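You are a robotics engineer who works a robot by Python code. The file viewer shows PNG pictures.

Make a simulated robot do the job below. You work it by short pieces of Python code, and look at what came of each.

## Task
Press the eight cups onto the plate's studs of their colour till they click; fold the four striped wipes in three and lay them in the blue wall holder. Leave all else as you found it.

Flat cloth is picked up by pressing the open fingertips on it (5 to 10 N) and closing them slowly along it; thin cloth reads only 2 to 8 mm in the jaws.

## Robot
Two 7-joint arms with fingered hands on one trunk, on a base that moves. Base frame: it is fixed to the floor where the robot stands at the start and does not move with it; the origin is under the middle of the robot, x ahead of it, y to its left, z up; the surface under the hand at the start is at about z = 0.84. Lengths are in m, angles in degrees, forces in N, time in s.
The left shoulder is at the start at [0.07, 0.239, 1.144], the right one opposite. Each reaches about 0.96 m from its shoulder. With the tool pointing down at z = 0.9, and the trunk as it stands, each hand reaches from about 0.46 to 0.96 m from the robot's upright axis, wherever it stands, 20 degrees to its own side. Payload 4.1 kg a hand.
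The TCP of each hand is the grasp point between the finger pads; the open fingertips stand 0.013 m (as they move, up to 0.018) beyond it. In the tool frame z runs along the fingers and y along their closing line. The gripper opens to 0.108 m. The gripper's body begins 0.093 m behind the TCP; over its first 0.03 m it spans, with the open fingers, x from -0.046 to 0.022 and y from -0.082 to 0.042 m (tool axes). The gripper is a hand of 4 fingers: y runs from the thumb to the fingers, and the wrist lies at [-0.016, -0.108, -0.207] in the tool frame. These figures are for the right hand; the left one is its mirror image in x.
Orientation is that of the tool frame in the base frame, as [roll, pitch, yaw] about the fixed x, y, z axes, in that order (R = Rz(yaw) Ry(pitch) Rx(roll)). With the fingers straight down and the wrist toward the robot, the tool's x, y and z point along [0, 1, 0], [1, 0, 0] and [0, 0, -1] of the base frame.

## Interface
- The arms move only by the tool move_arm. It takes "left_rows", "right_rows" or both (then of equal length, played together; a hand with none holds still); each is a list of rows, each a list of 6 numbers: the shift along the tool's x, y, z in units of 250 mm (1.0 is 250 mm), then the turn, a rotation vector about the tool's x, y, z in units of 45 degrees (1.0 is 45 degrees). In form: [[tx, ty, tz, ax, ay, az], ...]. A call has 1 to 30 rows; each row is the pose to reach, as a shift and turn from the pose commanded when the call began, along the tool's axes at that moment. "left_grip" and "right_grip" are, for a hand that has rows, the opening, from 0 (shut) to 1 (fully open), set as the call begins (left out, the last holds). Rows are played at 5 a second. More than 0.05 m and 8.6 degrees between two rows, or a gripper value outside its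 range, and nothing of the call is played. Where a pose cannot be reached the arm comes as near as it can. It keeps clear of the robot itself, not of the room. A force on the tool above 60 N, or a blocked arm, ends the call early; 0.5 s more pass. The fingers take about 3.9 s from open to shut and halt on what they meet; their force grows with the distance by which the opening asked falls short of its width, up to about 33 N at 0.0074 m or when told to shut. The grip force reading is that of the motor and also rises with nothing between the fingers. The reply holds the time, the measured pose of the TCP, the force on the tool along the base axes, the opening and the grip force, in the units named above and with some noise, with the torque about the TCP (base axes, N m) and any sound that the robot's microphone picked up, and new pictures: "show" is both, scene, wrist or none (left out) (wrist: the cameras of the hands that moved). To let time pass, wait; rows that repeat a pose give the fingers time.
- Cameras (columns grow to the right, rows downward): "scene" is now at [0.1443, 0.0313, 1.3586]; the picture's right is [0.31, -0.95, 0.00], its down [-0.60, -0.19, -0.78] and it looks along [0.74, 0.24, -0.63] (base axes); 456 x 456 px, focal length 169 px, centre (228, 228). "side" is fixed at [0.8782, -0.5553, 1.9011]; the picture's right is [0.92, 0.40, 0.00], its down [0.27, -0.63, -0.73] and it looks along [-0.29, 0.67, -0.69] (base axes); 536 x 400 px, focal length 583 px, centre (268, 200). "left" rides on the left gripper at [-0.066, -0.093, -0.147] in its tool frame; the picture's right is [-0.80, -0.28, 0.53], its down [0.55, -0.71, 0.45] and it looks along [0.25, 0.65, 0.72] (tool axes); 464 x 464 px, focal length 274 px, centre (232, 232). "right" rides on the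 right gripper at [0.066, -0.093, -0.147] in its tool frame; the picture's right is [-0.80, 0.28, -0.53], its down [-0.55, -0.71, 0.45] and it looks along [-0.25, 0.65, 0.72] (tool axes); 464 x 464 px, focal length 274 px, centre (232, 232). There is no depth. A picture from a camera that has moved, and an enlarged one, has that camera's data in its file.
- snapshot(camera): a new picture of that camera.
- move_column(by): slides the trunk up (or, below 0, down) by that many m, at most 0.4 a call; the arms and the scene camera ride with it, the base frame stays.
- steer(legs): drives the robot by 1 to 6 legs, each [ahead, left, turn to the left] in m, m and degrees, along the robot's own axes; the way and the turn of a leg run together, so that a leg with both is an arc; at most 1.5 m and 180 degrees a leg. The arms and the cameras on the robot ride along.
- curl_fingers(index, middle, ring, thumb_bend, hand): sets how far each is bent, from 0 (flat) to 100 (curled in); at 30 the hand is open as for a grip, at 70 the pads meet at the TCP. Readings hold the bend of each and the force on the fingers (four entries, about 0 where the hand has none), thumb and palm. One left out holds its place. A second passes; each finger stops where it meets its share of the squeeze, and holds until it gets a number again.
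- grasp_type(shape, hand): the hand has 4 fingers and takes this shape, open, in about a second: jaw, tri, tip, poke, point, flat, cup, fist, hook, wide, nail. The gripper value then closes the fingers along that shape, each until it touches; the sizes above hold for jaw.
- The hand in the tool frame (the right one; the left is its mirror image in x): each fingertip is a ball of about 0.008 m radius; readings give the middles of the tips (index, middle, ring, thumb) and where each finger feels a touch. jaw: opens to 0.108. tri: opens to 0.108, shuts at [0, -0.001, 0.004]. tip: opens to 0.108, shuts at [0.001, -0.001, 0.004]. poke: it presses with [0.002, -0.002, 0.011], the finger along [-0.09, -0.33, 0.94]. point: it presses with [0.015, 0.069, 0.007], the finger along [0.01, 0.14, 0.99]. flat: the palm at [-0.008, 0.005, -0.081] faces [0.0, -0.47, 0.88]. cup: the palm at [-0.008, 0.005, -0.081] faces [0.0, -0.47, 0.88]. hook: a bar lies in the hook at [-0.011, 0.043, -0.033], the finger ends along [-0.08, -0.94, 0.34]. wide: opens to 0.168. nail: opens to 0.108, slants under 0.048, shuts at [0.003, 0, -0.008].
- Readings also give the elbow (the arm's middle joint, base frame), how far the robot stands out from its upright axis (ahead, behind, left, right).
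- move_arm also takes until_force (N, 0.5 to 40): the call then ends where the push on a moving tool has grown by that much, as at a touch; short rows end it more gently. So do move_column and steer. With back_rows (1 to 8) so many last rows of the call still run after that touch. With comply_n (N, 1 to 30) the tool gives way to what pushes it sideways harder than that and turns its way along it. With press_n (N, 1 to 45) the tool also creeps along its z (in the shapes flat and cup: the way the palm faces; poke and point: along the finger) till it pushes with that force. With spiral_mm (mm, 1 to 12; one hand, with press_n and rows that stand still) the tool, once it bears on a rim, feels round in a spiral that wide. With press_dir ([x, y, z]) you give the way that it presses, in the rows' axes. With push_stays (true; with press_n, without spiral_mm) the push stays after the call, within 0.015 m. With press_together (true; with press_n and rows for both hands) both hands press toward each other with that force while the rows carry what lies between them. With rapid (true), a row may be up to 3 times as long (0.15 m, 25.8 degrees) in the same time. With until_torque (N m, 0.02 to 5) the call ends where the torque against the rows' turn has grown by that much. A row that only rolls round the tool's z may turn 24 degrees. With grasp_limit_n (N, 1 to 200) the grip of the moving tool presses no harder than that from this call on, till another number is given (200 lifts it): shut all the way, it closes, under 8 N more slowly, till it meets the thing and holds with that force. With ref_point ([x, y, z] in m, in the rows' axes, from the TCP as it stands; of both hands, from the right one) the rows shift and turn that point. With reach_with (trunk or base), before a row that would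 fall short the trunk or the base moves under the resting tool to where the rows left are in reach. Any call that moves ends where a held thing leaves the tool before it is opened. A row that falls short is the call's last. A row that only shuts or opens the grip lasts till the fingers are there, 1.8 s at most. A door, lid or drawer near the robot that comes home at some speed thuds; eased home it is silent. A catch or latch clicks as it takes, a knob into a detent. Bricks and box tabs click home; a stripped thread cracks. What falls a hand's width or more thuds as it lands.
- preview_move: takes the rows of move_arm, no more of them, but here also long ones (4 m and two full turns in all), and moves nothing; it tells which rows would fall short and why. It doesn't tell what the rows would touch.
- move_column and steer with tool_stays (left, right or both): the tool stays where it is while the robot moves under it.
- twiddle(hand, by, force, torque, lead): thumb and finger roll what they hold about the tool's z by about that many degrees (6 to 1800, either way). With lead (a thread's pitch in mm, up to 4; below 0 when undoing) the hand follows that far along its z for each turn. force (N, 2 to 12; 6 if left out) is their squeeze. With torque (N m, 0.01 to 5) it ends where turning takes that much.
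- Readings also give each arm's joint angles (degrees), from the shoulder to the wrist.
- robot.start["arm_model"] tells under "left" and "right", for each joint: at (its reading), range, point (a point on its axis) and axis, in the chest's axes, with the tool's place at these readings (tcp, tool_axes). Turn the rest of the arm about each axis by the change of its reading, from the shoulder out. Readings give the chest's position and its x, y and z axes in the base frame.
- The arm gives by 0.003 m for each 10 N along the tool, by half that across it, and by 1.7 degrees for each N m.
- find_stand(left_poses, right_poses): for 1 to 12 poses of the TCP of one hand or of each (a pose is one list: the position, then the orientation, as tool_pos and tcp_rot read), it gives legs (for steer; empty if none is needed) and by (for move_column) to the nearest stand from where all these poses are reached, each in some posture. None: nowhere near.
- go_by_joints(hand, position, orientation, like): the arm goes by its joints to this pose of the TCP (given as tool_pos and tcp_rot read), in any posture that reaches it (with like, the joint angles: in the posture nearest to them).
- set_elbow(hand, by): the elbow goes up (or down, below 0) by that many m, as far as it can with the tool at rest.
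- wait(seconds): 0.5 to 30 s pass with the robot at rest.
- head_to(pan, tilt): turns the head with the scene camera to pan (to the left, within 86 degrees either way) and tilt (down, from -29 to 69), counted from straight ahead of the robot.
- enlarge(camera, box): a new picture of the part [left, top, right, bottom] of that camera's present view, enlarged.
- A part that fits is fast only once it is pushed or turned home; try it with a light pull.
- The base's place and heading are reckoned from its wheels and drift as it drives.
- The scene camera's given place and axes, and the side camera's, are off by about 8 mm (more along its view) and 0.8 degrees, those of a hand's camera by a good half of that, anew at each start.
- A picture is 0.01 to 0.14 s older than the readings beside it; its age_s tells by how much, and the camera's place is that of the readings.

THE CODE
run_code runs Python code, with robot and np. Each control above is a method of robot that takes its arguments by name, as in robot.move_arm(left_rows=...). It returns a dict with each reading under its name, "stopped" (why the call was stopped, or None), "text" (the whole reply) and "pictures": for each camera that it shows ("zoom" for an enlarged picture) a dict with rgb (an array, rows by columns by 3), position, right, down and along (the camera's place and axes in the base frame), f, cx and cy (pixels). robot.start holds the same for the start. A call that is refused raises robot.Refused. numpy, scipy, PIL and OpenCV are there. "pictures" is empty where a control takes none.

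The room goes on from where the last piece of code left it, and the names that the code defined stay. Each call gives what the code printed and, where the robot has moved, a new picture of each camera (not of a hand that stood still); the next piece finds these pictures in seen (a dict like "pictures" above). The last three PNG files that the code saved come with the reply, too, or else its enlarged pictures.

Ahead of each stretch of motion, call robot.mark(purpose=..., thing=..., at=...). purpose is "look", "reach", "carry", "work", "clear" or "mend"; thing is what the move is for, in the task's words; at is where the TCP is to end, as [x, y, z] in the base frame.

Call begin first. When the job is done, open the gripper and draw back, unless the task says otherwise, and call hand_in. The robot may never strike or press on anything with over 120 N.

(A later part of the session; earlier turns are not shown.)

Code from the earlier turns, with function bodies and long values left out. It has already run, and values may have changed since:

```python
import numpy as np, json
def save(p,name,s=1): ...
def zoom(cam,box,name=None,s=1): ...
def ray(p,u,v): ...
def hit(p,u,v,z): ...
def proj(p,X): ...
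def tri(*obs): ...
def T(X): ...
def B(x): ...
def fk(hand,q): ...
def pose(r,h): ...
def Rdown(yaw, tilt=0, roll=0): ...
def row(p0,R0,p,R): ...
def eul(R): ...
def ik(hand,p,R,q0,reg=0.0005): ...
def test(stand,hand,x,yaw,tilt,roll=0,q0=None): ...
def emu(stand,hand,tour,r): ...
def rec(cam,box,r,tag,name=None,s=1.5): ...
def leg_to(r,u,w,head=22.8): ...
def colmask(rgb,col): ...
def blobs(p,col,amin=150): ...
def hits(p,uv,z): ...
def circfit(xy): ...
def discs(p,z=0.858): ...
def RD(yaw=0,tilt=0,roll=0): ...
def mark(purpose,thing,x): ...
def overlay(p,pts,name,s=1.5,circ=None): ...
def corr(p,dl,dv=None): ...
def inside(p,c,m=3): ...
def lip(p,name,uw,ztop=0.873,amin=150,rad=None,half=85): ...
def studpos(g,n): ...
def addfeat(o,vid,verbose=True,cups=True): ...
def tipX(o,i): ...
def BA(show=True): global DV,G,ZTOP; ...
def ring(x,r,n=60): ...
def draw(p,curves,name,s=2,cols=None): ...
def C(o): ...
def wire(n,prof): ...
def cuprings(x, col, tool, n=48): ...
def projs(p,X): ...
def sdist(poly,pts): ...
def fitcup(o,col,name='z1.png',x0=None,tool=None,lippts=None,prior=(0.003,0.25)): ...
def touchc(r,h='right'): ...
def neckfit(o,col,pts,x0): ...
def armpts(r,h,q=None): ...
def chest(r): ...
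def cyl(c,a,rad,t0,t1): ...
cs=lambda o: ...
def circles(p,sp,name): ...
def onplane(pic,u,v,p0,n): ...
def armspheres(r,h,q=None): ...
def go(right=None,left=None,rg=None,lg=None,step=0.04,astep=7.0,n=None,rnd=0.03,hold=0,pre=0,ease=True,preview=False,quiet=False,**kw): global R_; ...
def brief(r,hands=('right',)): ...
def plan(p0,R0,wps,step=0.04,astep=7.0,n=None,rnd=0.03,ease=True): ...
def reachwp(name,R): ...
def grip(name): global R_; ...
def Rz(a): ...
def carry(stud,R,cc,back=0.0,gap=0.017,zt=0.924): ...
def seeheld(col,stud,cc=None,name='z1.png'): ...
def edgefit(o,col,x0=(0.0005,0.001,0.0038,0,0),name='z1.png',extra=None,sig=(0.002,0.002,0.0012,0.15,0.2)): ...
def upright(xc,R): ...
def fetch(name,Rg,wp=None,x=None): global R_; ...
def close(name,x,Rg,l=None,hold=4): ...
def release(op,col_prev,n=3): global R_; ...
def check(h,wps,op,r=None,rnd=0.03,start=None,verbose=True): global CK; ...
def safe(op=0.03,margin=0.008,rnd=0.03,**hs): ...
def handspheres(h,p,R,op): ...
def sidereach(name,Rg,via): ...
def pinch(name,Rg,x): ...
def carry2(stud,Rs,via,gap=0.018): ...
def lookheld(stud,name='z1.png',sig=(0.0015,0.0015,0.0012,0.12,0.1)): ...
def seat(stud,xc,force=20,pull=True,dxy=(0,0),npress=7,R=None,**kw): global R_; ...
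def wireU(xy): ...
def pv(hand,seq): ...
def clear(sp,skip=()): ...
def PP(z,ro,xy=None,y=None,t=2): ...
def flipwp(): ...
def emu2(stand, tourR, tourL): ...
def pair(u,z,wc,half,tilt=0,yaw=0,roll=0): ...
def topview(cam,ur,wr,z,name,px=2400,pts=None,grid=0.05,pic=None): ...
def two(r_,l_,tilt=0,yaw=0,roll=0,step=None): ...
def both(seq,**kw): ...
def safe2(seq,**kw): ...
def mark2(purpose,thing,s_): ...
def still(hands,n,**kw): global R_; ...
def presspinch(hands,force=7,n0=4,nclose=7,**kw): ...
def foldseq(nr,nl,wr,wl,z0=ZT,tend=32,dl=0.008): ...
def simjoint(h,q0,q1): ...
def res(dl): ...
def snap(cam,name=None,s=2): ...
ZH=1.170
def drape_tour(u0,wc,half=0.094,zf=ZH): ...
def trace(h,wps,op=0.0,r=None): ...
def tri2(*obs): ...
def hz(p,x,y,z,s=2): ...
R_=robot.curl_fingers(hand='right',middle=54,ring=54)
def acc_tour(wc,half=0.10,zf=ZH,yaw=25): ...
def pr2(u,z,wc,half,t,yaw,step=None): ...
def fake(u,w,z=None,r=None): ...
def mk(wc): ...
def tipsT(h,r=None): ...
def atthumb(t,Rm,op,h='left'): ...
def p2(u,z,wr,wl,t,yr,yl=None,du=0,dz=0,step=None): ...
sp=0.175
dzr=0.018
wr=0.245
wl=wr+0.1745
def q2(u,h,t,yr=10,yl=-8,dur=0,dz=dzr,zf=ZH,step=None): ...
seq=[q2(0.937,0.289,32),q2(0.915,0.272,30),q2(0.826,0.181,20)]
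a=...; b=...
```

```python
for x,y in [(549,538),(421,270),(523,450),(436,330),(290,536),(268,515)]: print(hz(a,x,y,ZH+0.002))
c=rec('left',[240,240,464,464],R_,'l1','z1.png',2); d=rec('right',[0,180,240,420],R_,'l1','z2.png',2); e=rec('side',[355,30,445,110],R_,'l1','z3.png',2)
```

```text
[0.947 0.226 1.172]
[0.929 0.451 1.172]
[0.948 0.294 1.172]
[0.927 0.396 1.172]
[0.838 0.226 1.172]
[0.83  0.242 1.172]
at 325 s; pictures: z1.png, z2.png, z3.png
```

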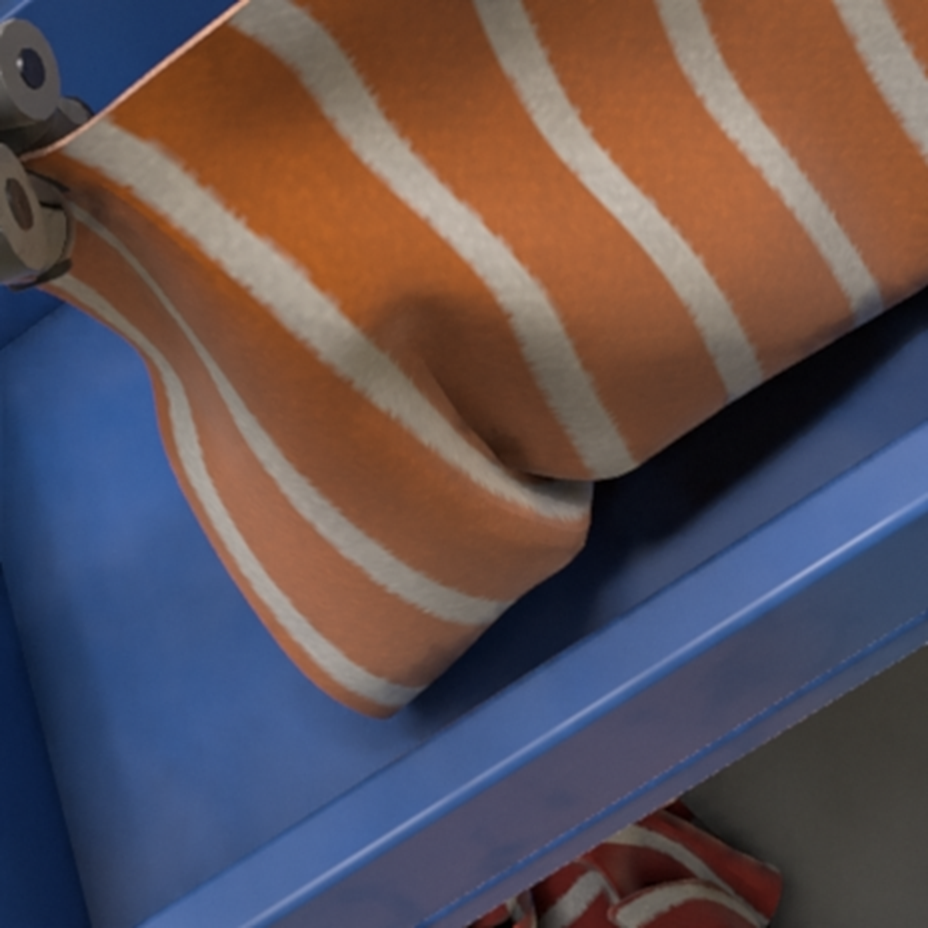

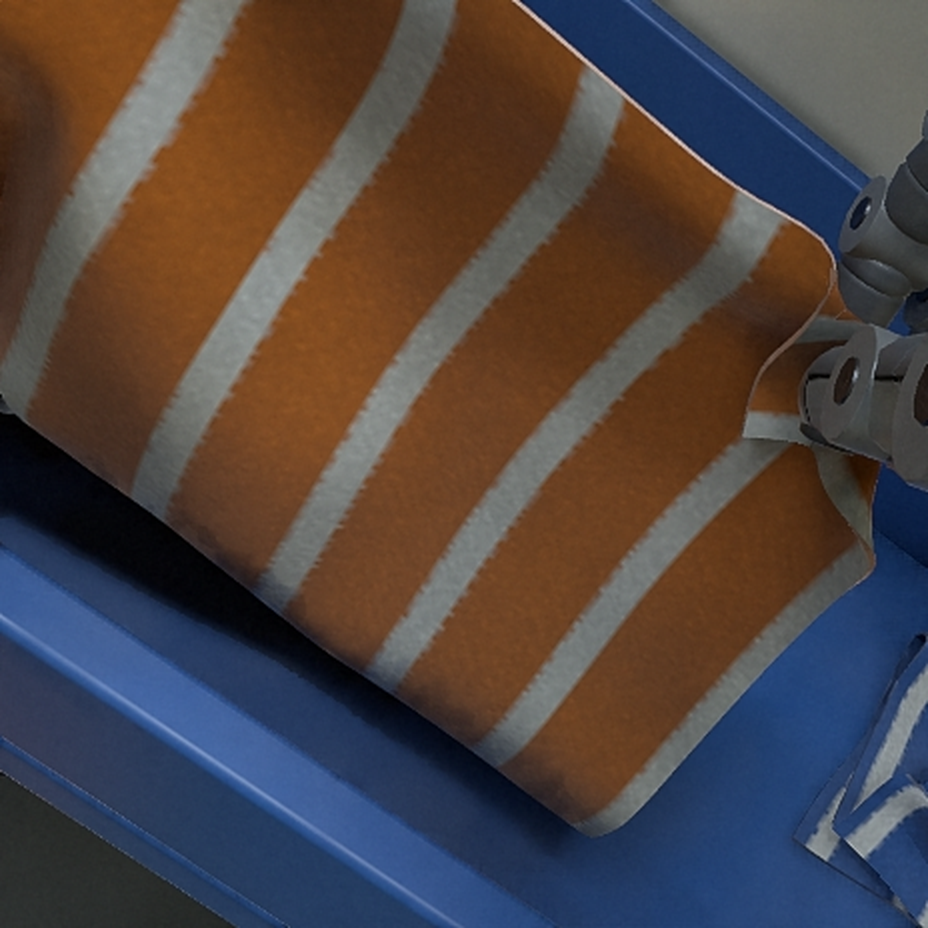

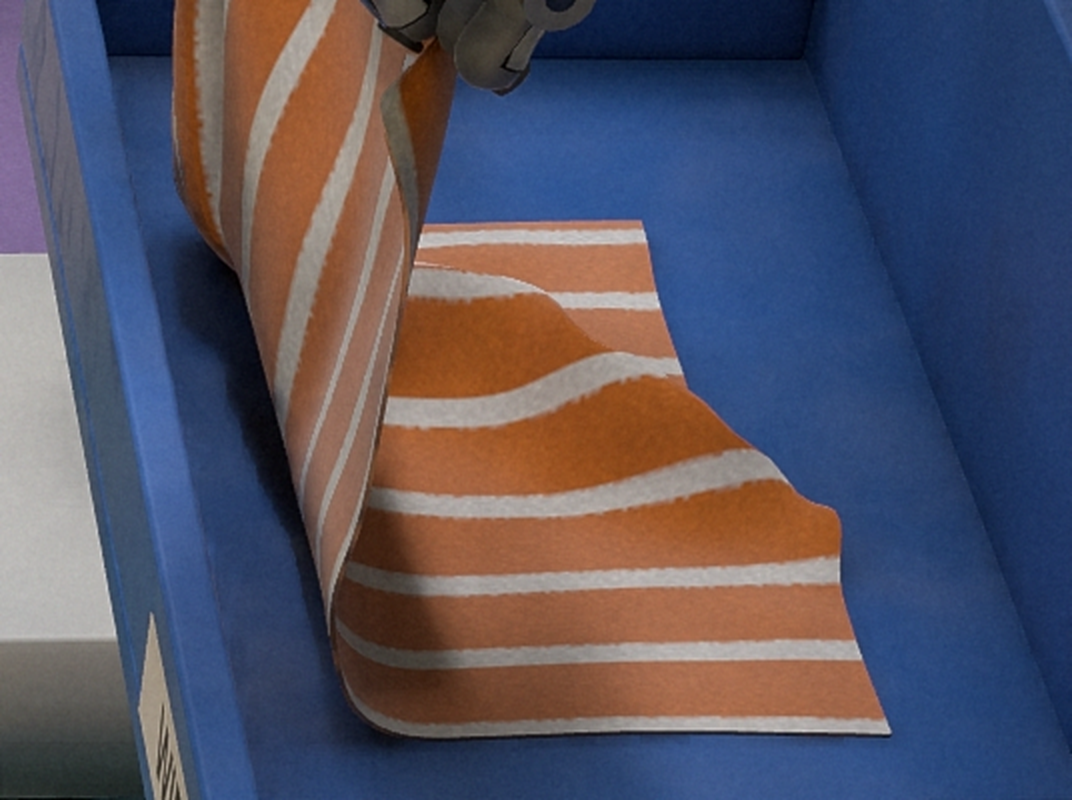

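```python
wl=wr+0.177
seq=[q2(0.905,0.262,28,yl=-4)]
if safe2(seq,op=0.0,rnd=0.01):
    mark2('mend','orange striped wipe',seq[-1])
    both(seq,step=0.025,rnd=0.01)
    a=rec('side',[330,0,536,154],R_,'l1','z1.png',2); b=rec('scene',[140,50,270,180],R_,'l1','z2.png',2)
```

```text
right arm (0.2041, 'wall', [0.905, 0.245, 1.414]) hand (0.0593, 'wall', [0.905, 0.245, 1.414]) ikerr 0.0 q [ 101.   27.  -57.   46. -127.   55. -144.]
left arm (0.2274, 'wall', [0.905, 0.422, 1.432]) hand (0.0601, 'wall', [0.905, 0.422, 1.432]) ikerr 0.0 q [ 82.  44. -42.  77.  41. -67.  41.]
t=326.6 stopped=None
 right: T=[0.9047 0.2456 1.4146] y=[0.872 0.155 0.465] z=[ 0.458  0.079 -0.885] F=[ 0.2 -0.1 -1.2] open=0.0004 gf=15.6 ff=[0.0, 0.1, 0.1, 0.0, 0.1, 0.0] q=[ 101.   28.  -58.   48. -126.   56. -144.]
 left: T=[0.9041 0.4215 1.4323] y=[ 0.882 -0.066  0.466] z=[ 0.466 -0.027 -0.885] F=[-1.7  0.9  0.2] open=0.0 gf=15.0 ff=[0.1, 0.1, 0.0, 0.0, 0.0, 0.0] q=[ 82.  44. -42.  78.  40. -69.  41.]
at 327 s; pictures: scene, right, left, side, z1.png, z2.png
```

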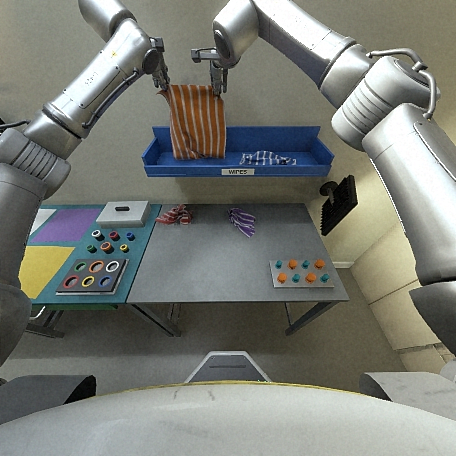

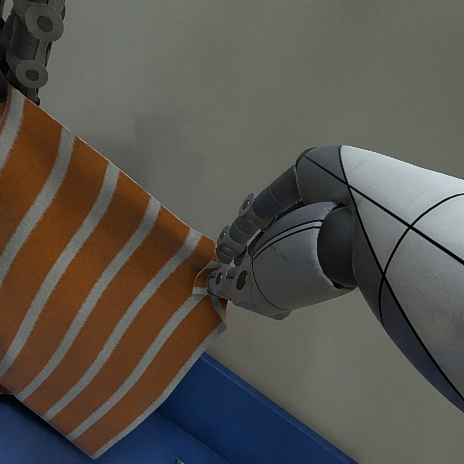

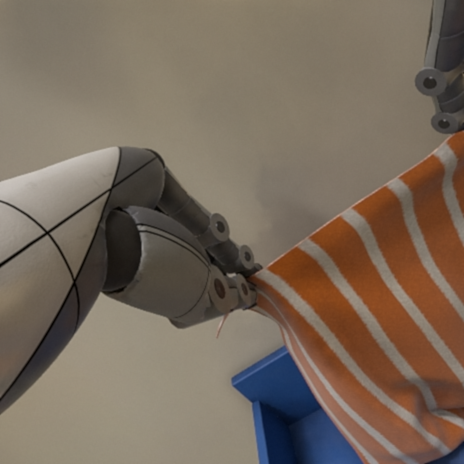

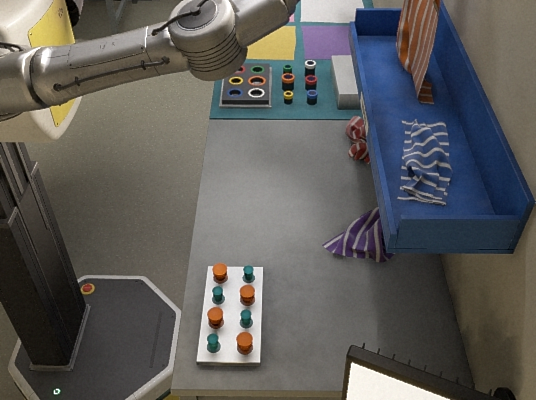

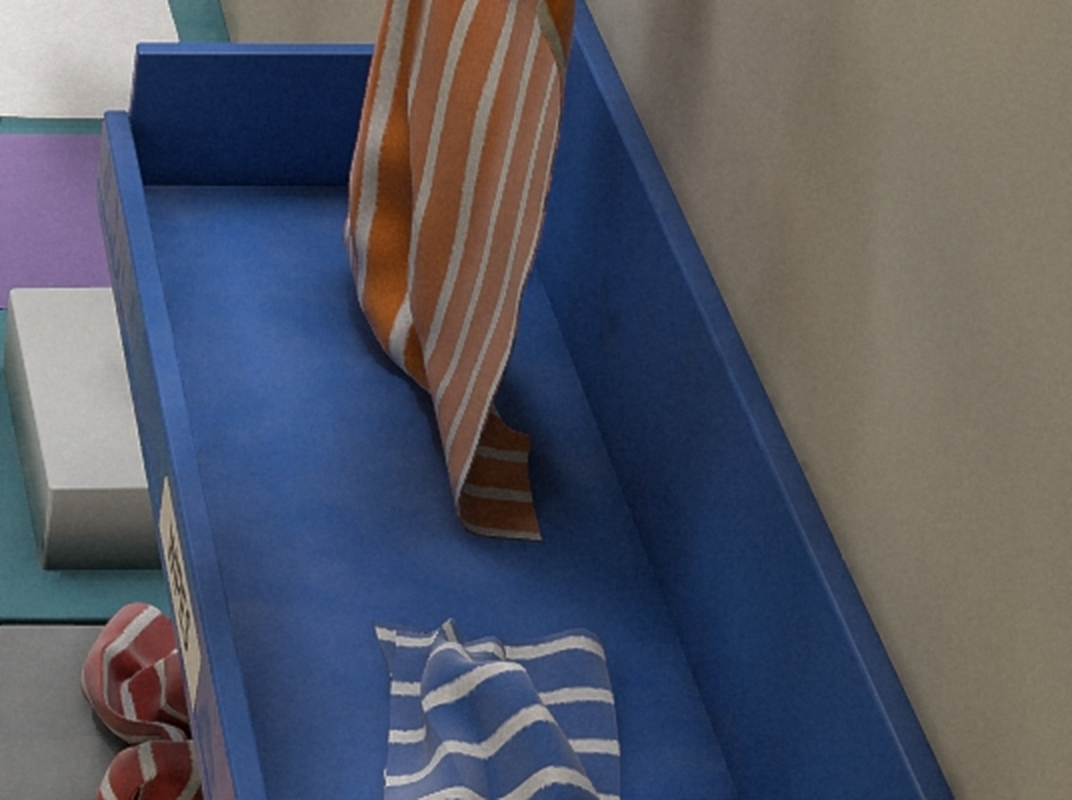

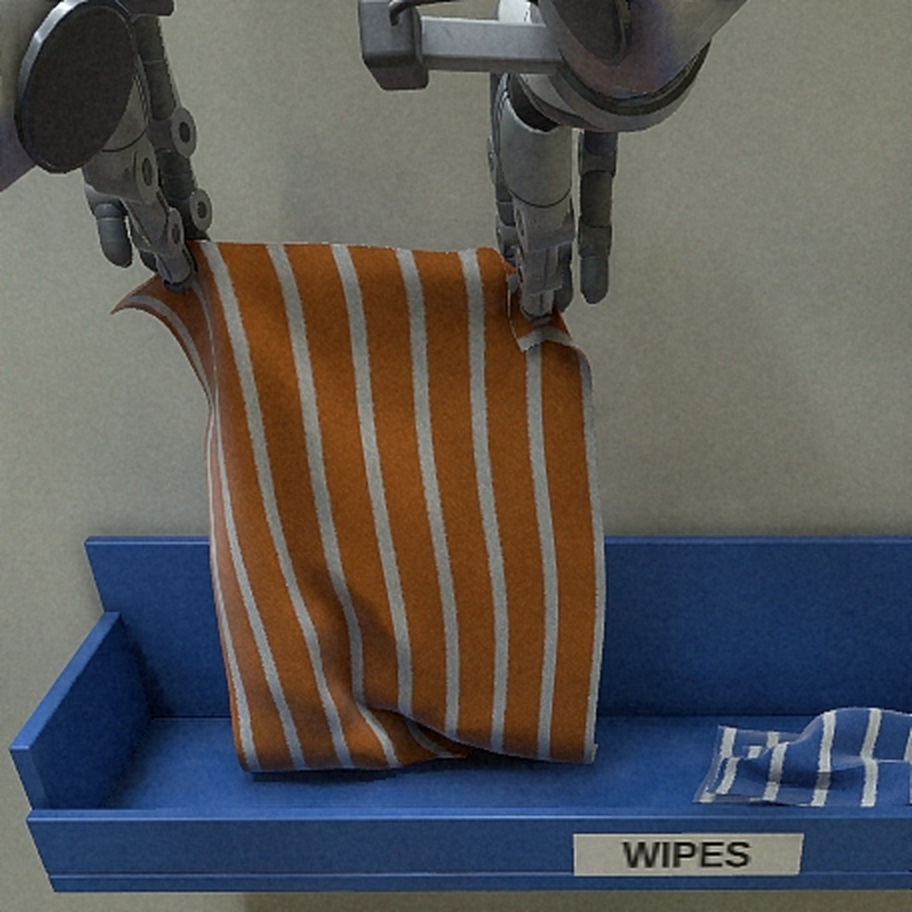

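```python
wl=wr+0.176
seq=[q2(0.925,0.312,32,yl=-8),q2(0.953,0.312,36,yl=-8)]
if safe2(seq,op=0.0,rnd=0.02):
    mark2('mend','orange striped wipe',seq[-1])
    both(seq,step=0.022,rnd=0.02)
    a=rec('side',[330,0,536,154],R_,'l1','z1.png',2); b=rec('scene',[140,50,270,180],R_,'l1','z2.png',2)
```

```text
right arm (0.1787, 'wall', [0.953, 0.245, 1.464]) hand (0.0167, 'wall', [0.953, 0.245, 1.464]) ikerr 0.0 q [ 105.   21.  -55.   29. -127.   44. -153.]
left arm (0.1934, 'wall', [0.953, 0.421, 1.482]) hand (0.0176, 'wall', [0.953, 0.421, 1.482]) ikerr 0.0 q [ 86.  40. -42.  63.  42. -55.  33.]
t=328.8 stopped=None
 right: T=[0.9542 0.2453 1.4639] y=[0.795 0.143 0.589] z=[ 0.579  0.107 -0.808] F=[1.8 0.1 1.6] open=0.0004 gf=15.6 ff=[0.0, 0.0, 0.1, 0.1, 0.0, 0.0] q=[ 105.   23.  -56.   31. -126.   44. -152.]
 left: T=[0.9532 0.4212 1.4823] y=[ 0.8   -0.11   0.589] z=[ 0.583 -0.085 -0.808] F=[-0.1 -0.9  0.9] open=0.0 gf=14.7 ff=[0.1, 0.0, 0.0, 0.1, 0.1, 0.0] q=[ 86.  40. -41.  65.  41. -56.  33.]
at 330 s; pictures: scene, right, left, side, z1.png, z2.png
```

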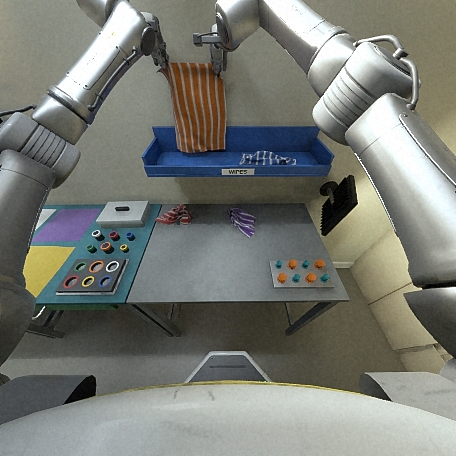

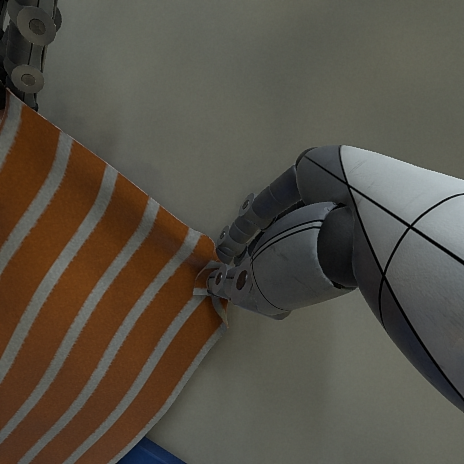

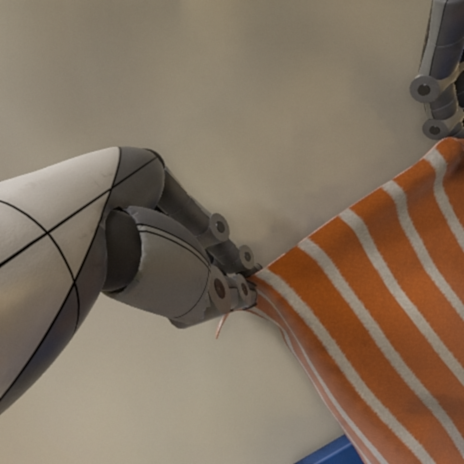

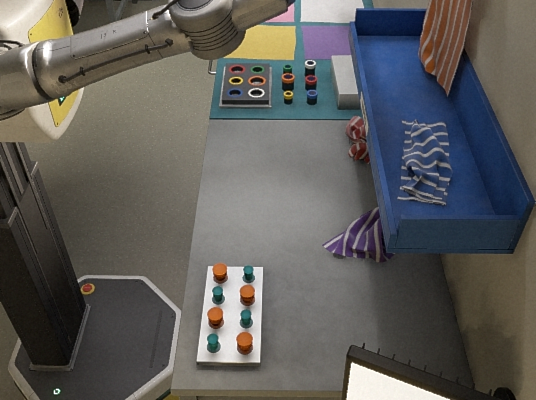

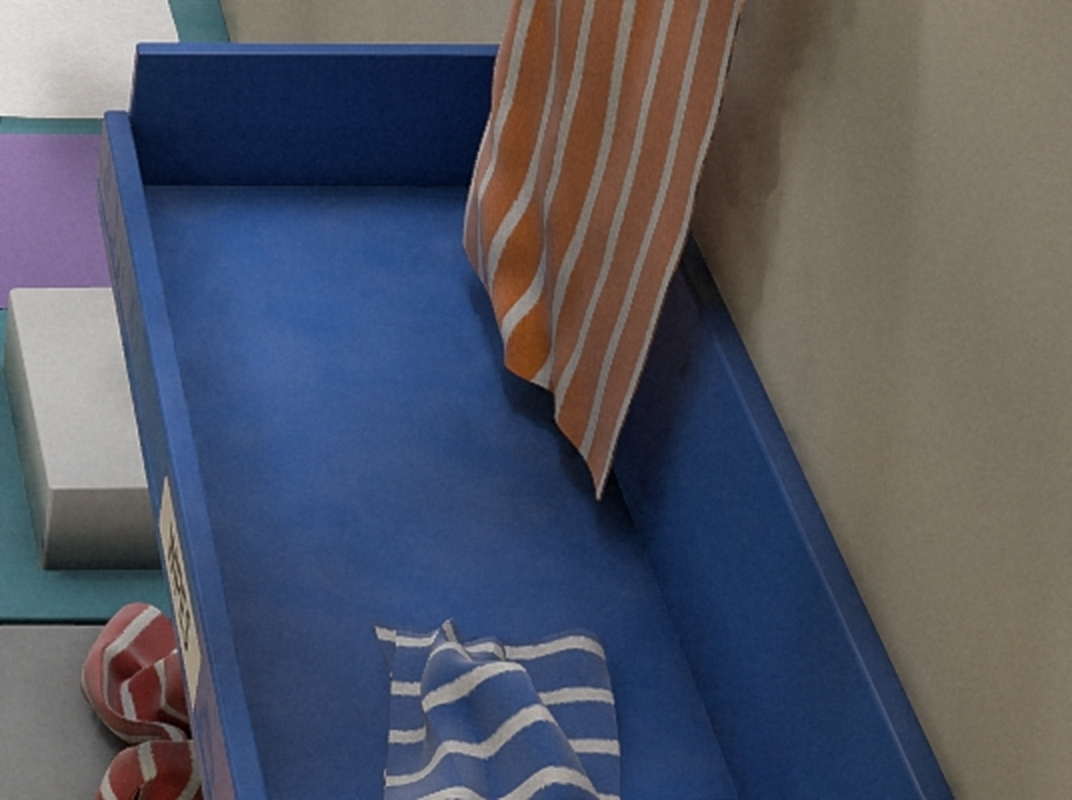

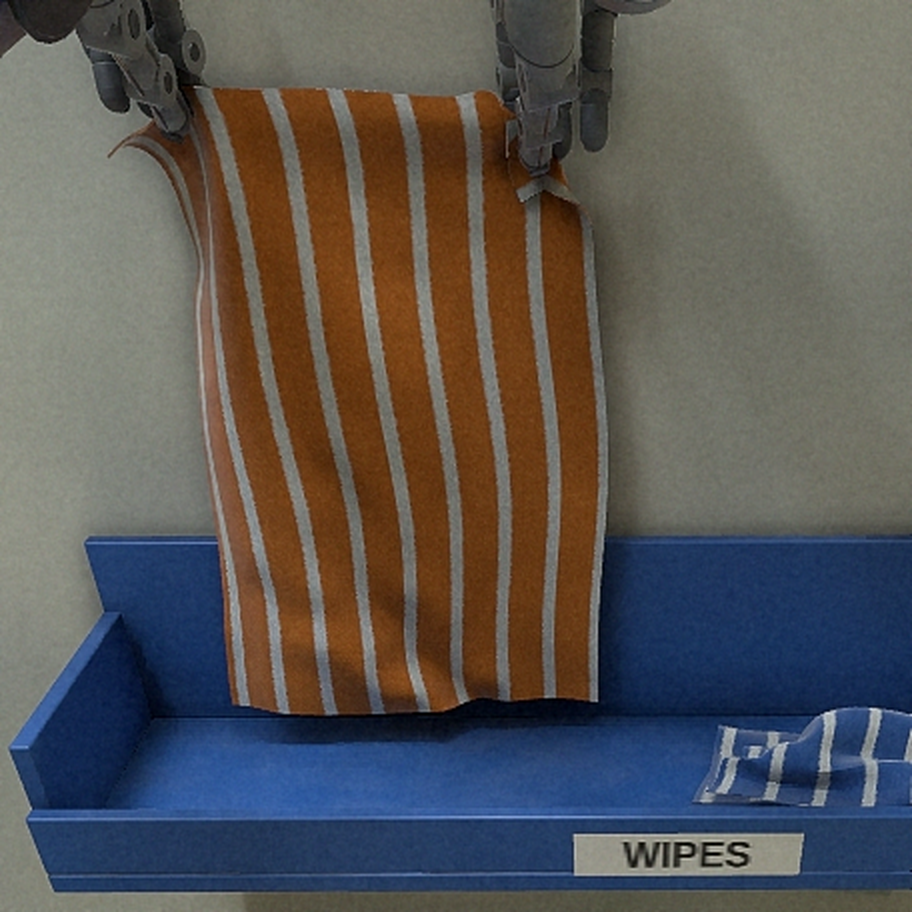

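```python
print('RB',tri2((a,599,499,2),(b,599,702,2)))
print('LB',tri2((a,463,243,2),(b,231,703,2)))
print('s3',tri2((a,506,340,2),(b,378,713,2)),tri2((a,558,415,2),(b,503,699,2)),tri2((a,584,452,2),(b,549,698,2)))
```

```text
RB (array([0.961, 0.22 , 1.194]), [0.0017, 0.0017])
LB (array([0.949, 0.457, 1.191]), [0.0069, 0.0069])
s3 (array([0.951, 0.364, 1.188]), [0.0019, 0.0019]) (array([0.956, 0.282, 1.197]), [0.0004, 0.0004]) (array([0.961, 0.252, 1.196]), [0.0013, 0.0013])
at 330 s; pictures: none, as the robot has not moved
```

```python
seq=[q2(0.946,0.295,35),q2(0.893,0.268,28),q2(0.826,0.190,20)]
if safe2(seq,op=0.0,rnd=0.015):
    mark2('work','orange striped wipe',seq[-1])
    both(seq,step=0.018,rnd=0.015)
    a=rec('side',[355,30,445,110],R_,'l1','z1.png',2); b=rec('scene',[140,70,270,200],R_,'l1','z2.png',2)
```

```text
right arm (0.1842, 'wall', [0.944, 0.245, 1.447]) hand (0.0256, 'wall', [0.944, 0.245, 1.447]) ikerr 0.0 q [  97.   34.  -62.   68. -126.   66. -131.]
left arm (0.2006, 'wall', [0.943, 0.421, 1.465]) hand (0.0267, 'wall', [0.943, 0.421, 1.465]) ikerr 0.0 q [ 72.  50. -39.  97.  46. -76.  45.]
t=334.8 stopped=None
 right: T=[0.8247 0.2454 1.3417] y=[0.926 0.154 0.344] z=[ 0.339  0.058 -0.939] F=[ 0.8 -0.2 -0.7] open=0.0004 gf=15.1 ff=[0.0, 0.0, 0.0, 0.1, 0.0, 0.0] q=[  96.   34.  -61.   70. -127.   67. -130.]
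 left: T=[0.8269 0.4212 1.3588] y=[ 0.928 -0.125  0.352] z=[ 0.348 -0.053 -0.936] F=[-1.7 -1.   1.8] open=0.0 gf=14.7 ff=[0.0, 0.0, 0.0, 0.0, 0.0, 0.0] q=[ 71.  50. -39.  98.  45. -76.  46.]
at 335 s; pictures: scene, right, left, side, z1.png, z2.png
```

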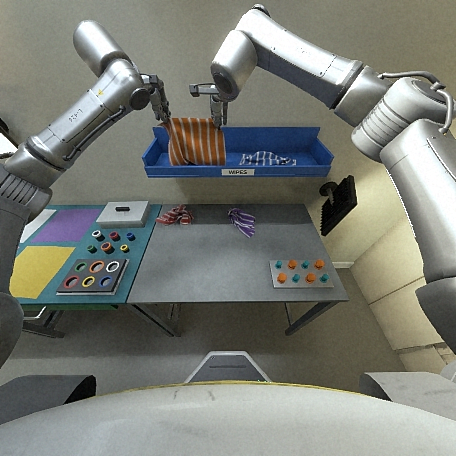

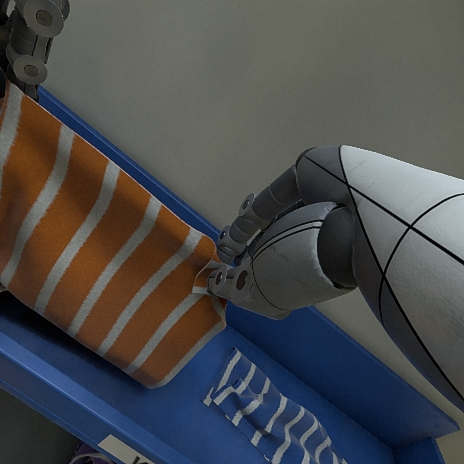

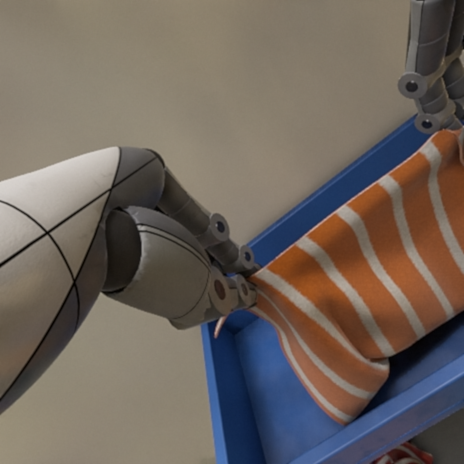

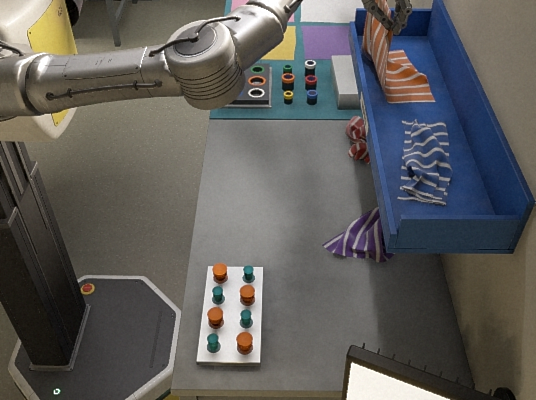

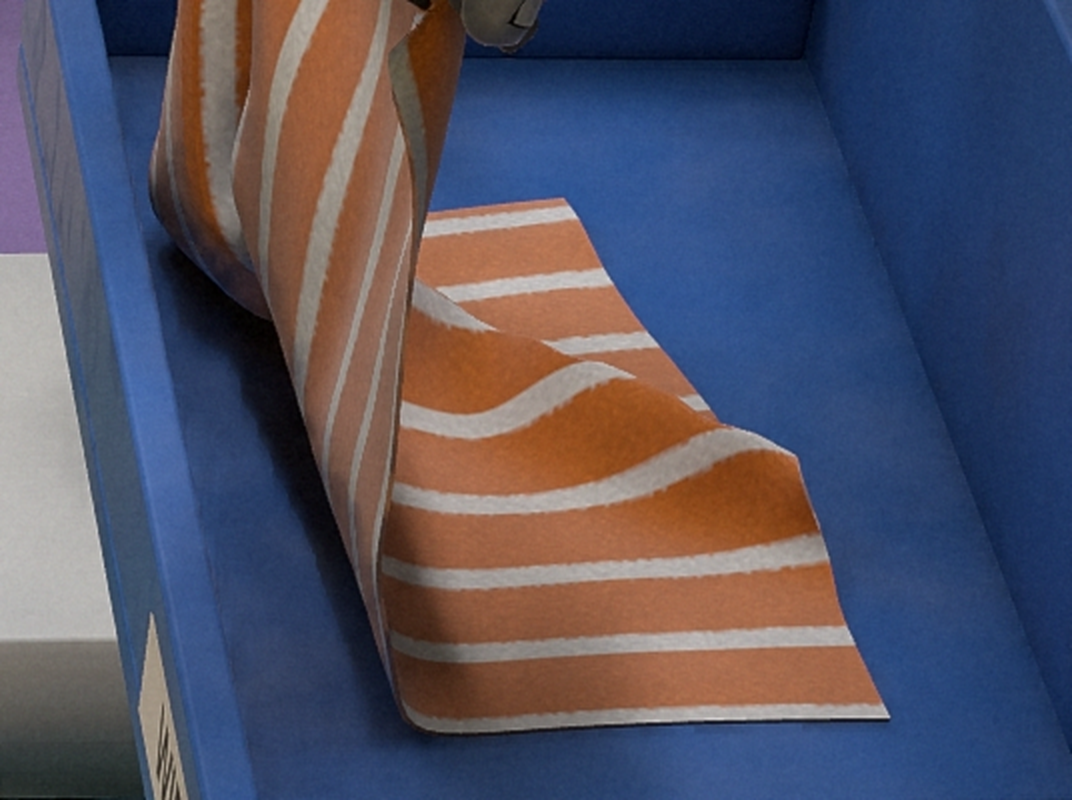

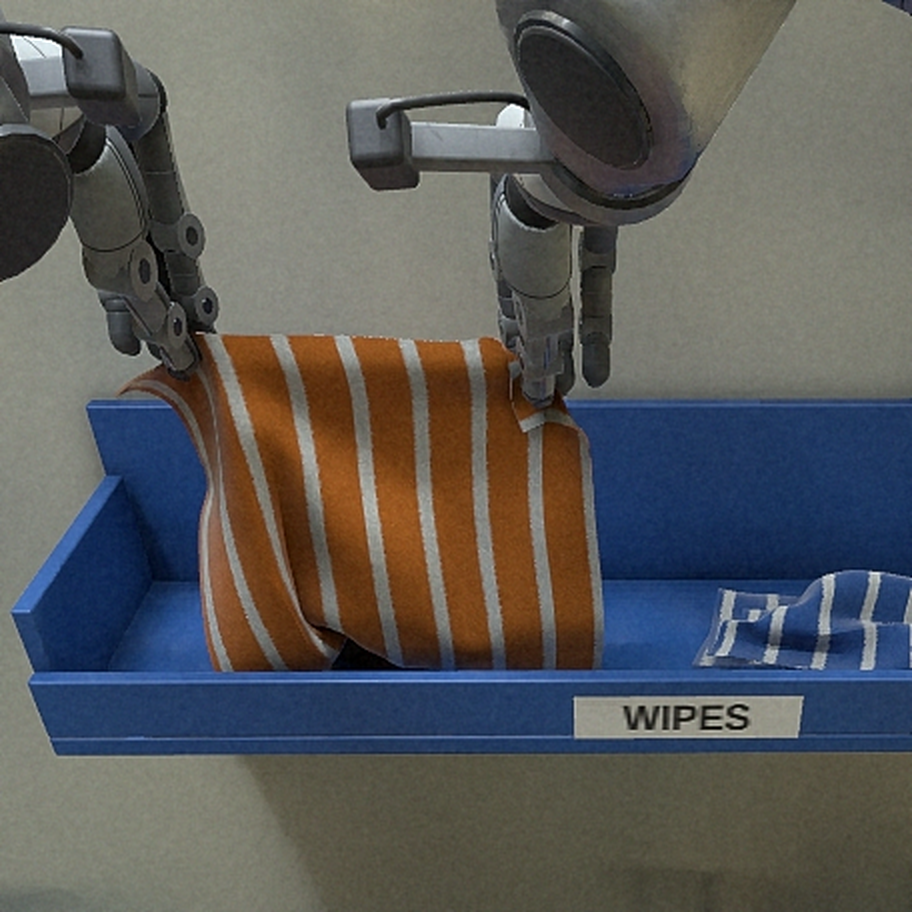

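```python
p,Rm=pose(R_,'left'); pr_,_=pose(R_,'right'); d=(p-pr_)/np.linalg.norm(p-pr_)
mark('mend','orange striped wipe',T(p+d*0.02))
go(left=[(p+d*0.02,Rm)],n=6,ease=False,lg=0.0,grasp_limit_n=2.5,until_force=9)
b=rec('scene',[140,90,200,150],R_,'l1','z1.png',2); c=rec('left',[180,220,320,360],R_,'l1','z2.png',2)
print(np.linalg.norm(pose(R_,'left')[0]-pose(R_,'right')[0]),R_['right_ft_force'])
```

```text
t=336.9 stopped=None
 left: T=[0.8267 0.4383 1.3608] y=[ 0.928 -0.129  0.35 ] z=[ 0.346 -0.057 -0.937] F=[-1.1 -6.5 -0.3] open=0.0 gf=2.8 ff=[0.0, 0.0, 0.0, 0.1, 0.1, 0.1] q=[ 70.  52. -38.  98.  47. -75.  44.]
0.19131926196805168 [-1.7, 4.7, 0.1]
at 337 s; pictures: scene, left, side, z1.png, z2.png
```

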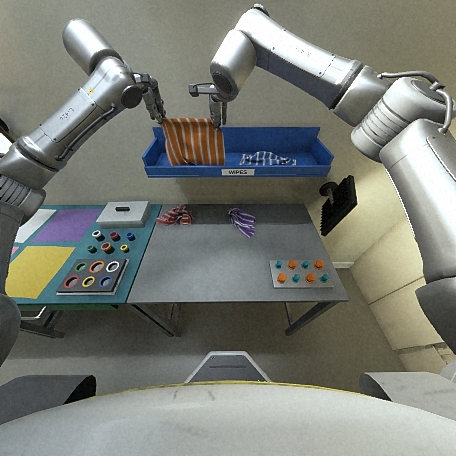

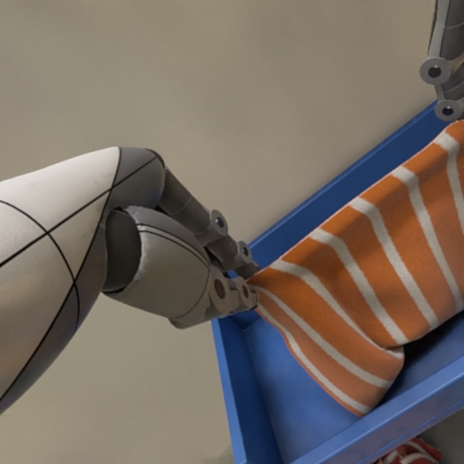

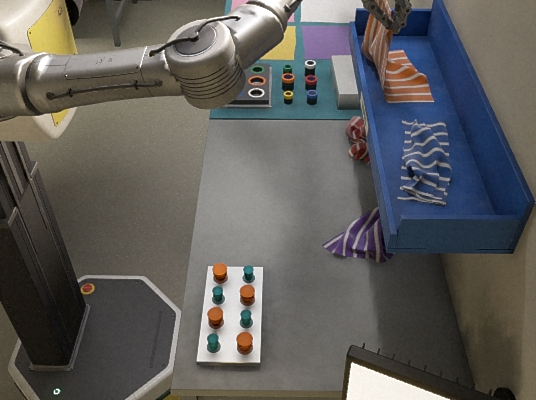

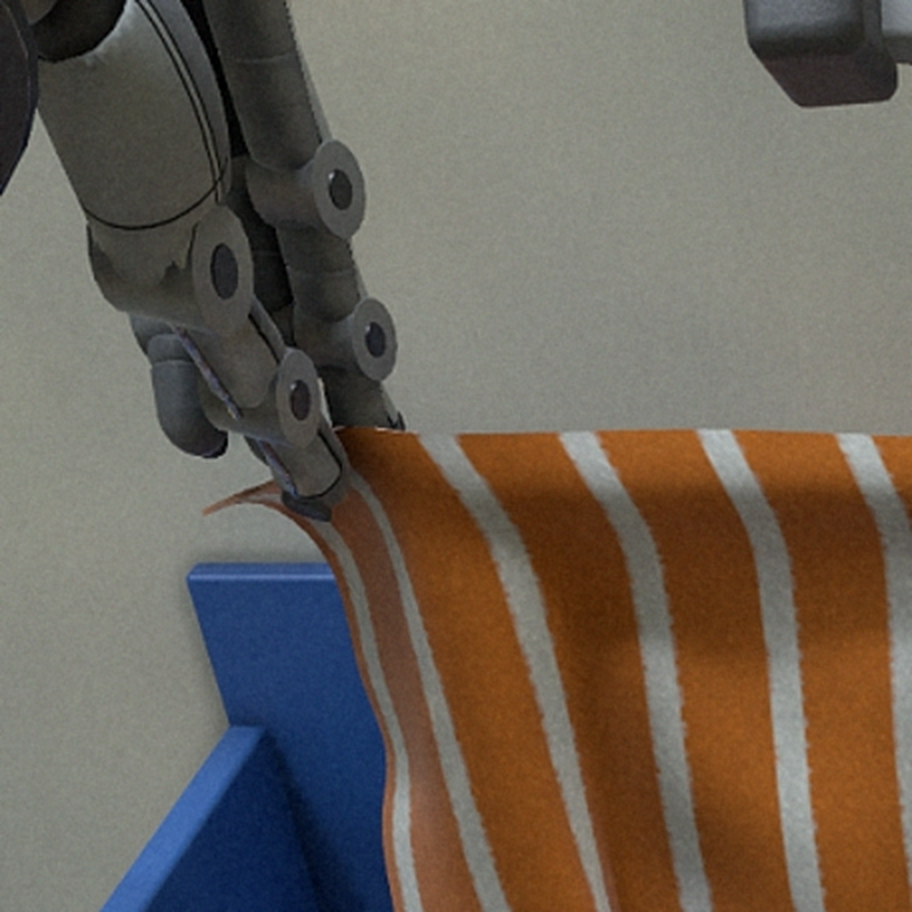

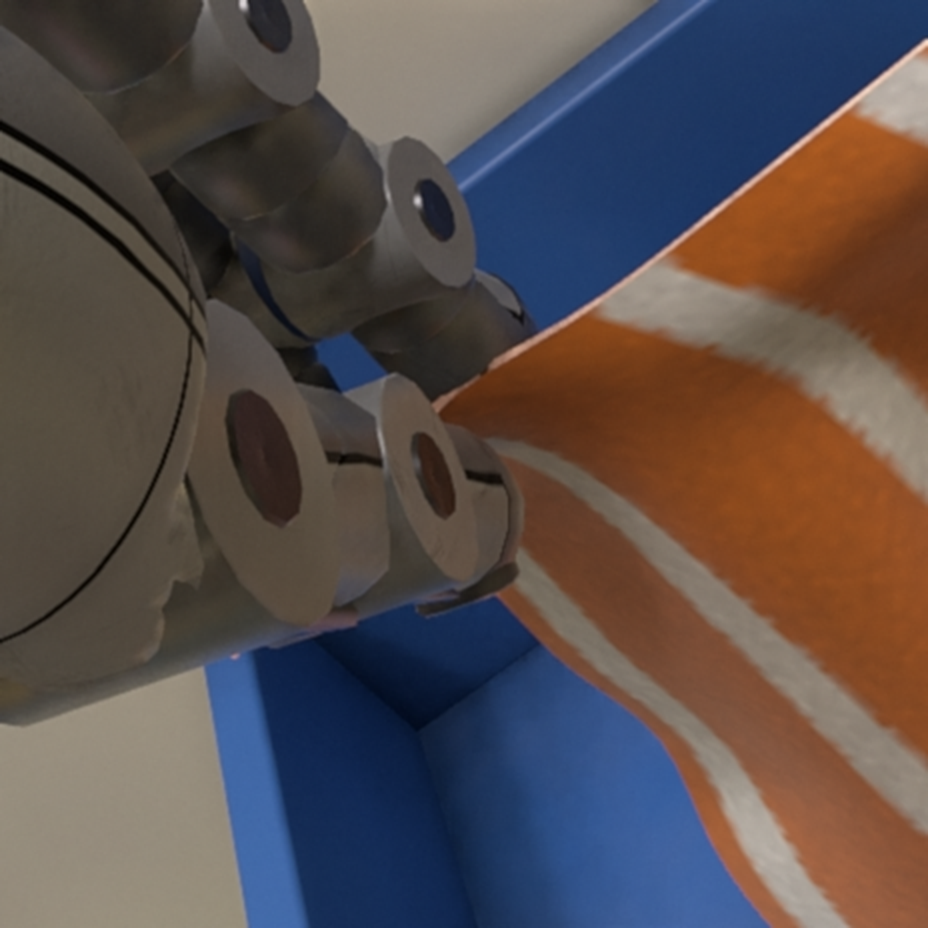

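```python
p,Rm=pose(R_,'left'); pr_,_=pose(R_,'right'); d=(p-pr_)/np.linalg.norm(p-pr_)
mark('mend','orange striped wipe',T(p+d*0.008))
go(left=[(p+d*0.0165,Rm)],n=5,ease=False,lg=0.0,grasp_limit_n=2.5,until_force=9)
b=rec('scene',[140,90,200,150],R_,'l1','z1.png',2); c=rec('left',[180,220,320,360],R_,'l1','z2.png',2)
print(np.linalg.norm(pose(R_,'left')[0]-pose(R_,'right')[0]),R_['right_ft_force'])
```

```text
t=338.6 stopped=None
 left: T=[0.8265 0.4573 1.363 ] y=[ 0.928 -0.126  0.35 ] z=[ 0.346 -0.055 -0.937] F=[-1.2  0.8  0.8] open=0.0 gf=2.4 ff=[0.0, 0.1, 0.0, 0.0, 0.0, 0.0] q=[ 70.  53. -37.  97.  48. -75.  42.]
0.2130110325781273 [1.0, -0.6, 0.0]
at 340 s; pictures: scene, left, side, z1.png, z2.png
```

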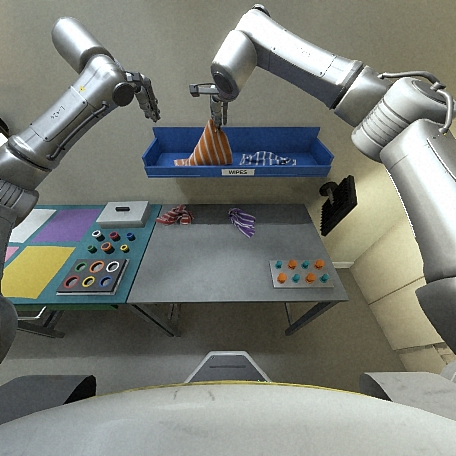

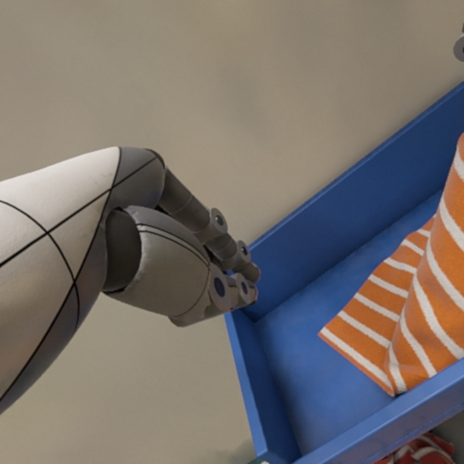

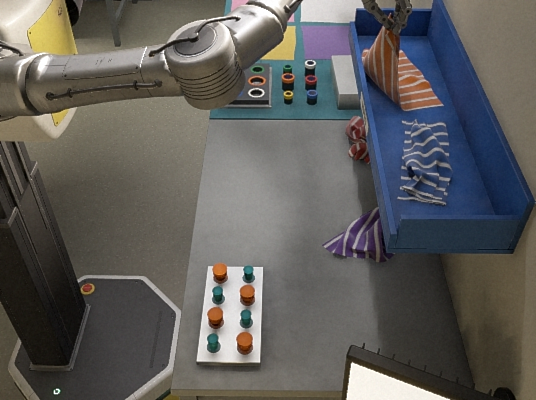

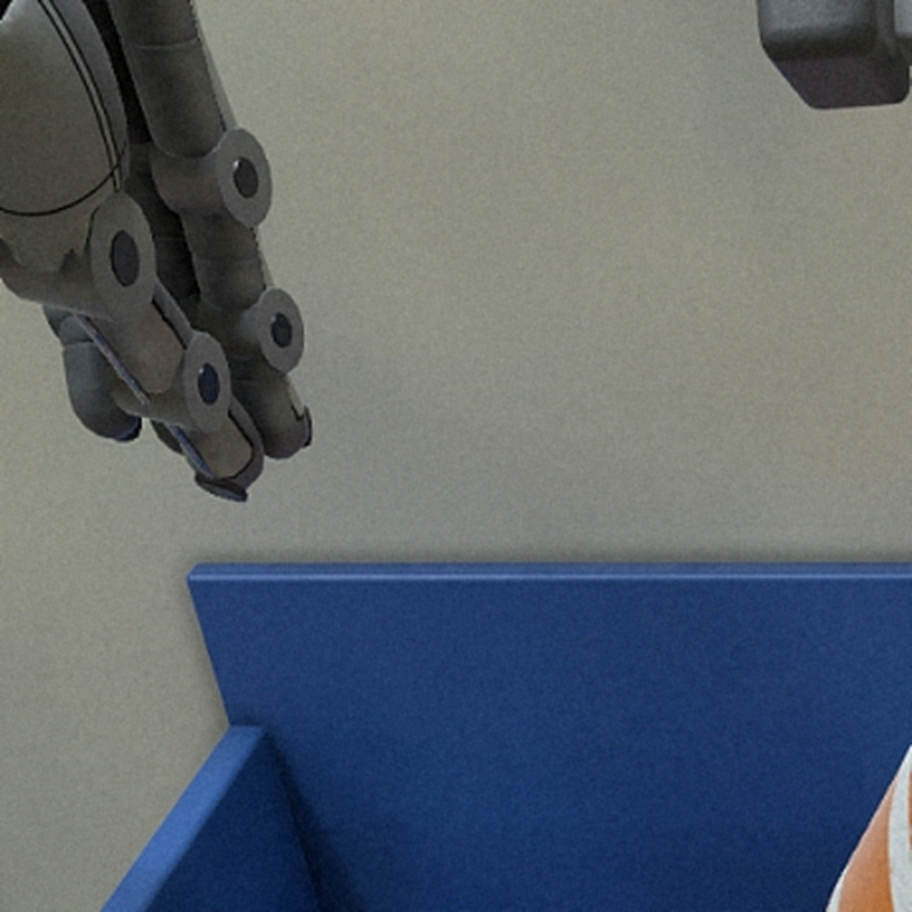

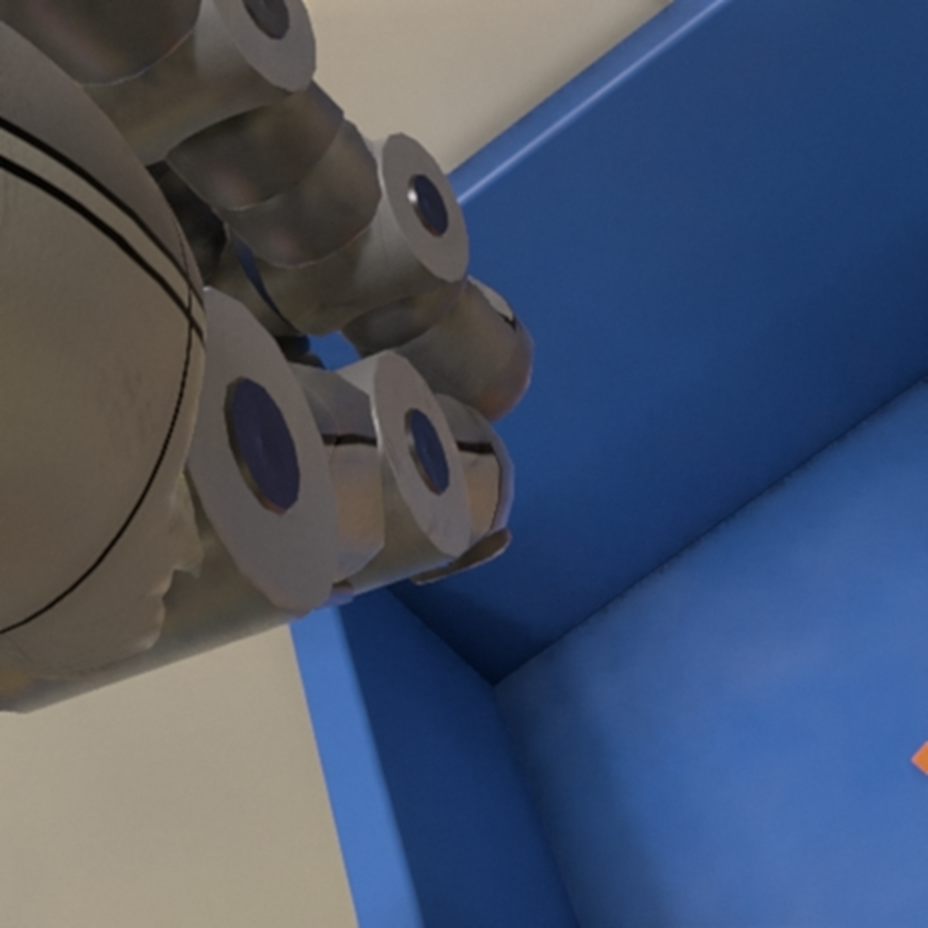

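```python
a=rec('side',[345,10,455,120],R_,'l1','z1.png',2); b=rec('scene',[165,105,245,185],R_,'l1','z2.png',2); c=snap('right','z3.png',2); c=dict(c,cam='right')
```

```text
at 345 s; pictures: z1.png, z2.png, z3.png
```

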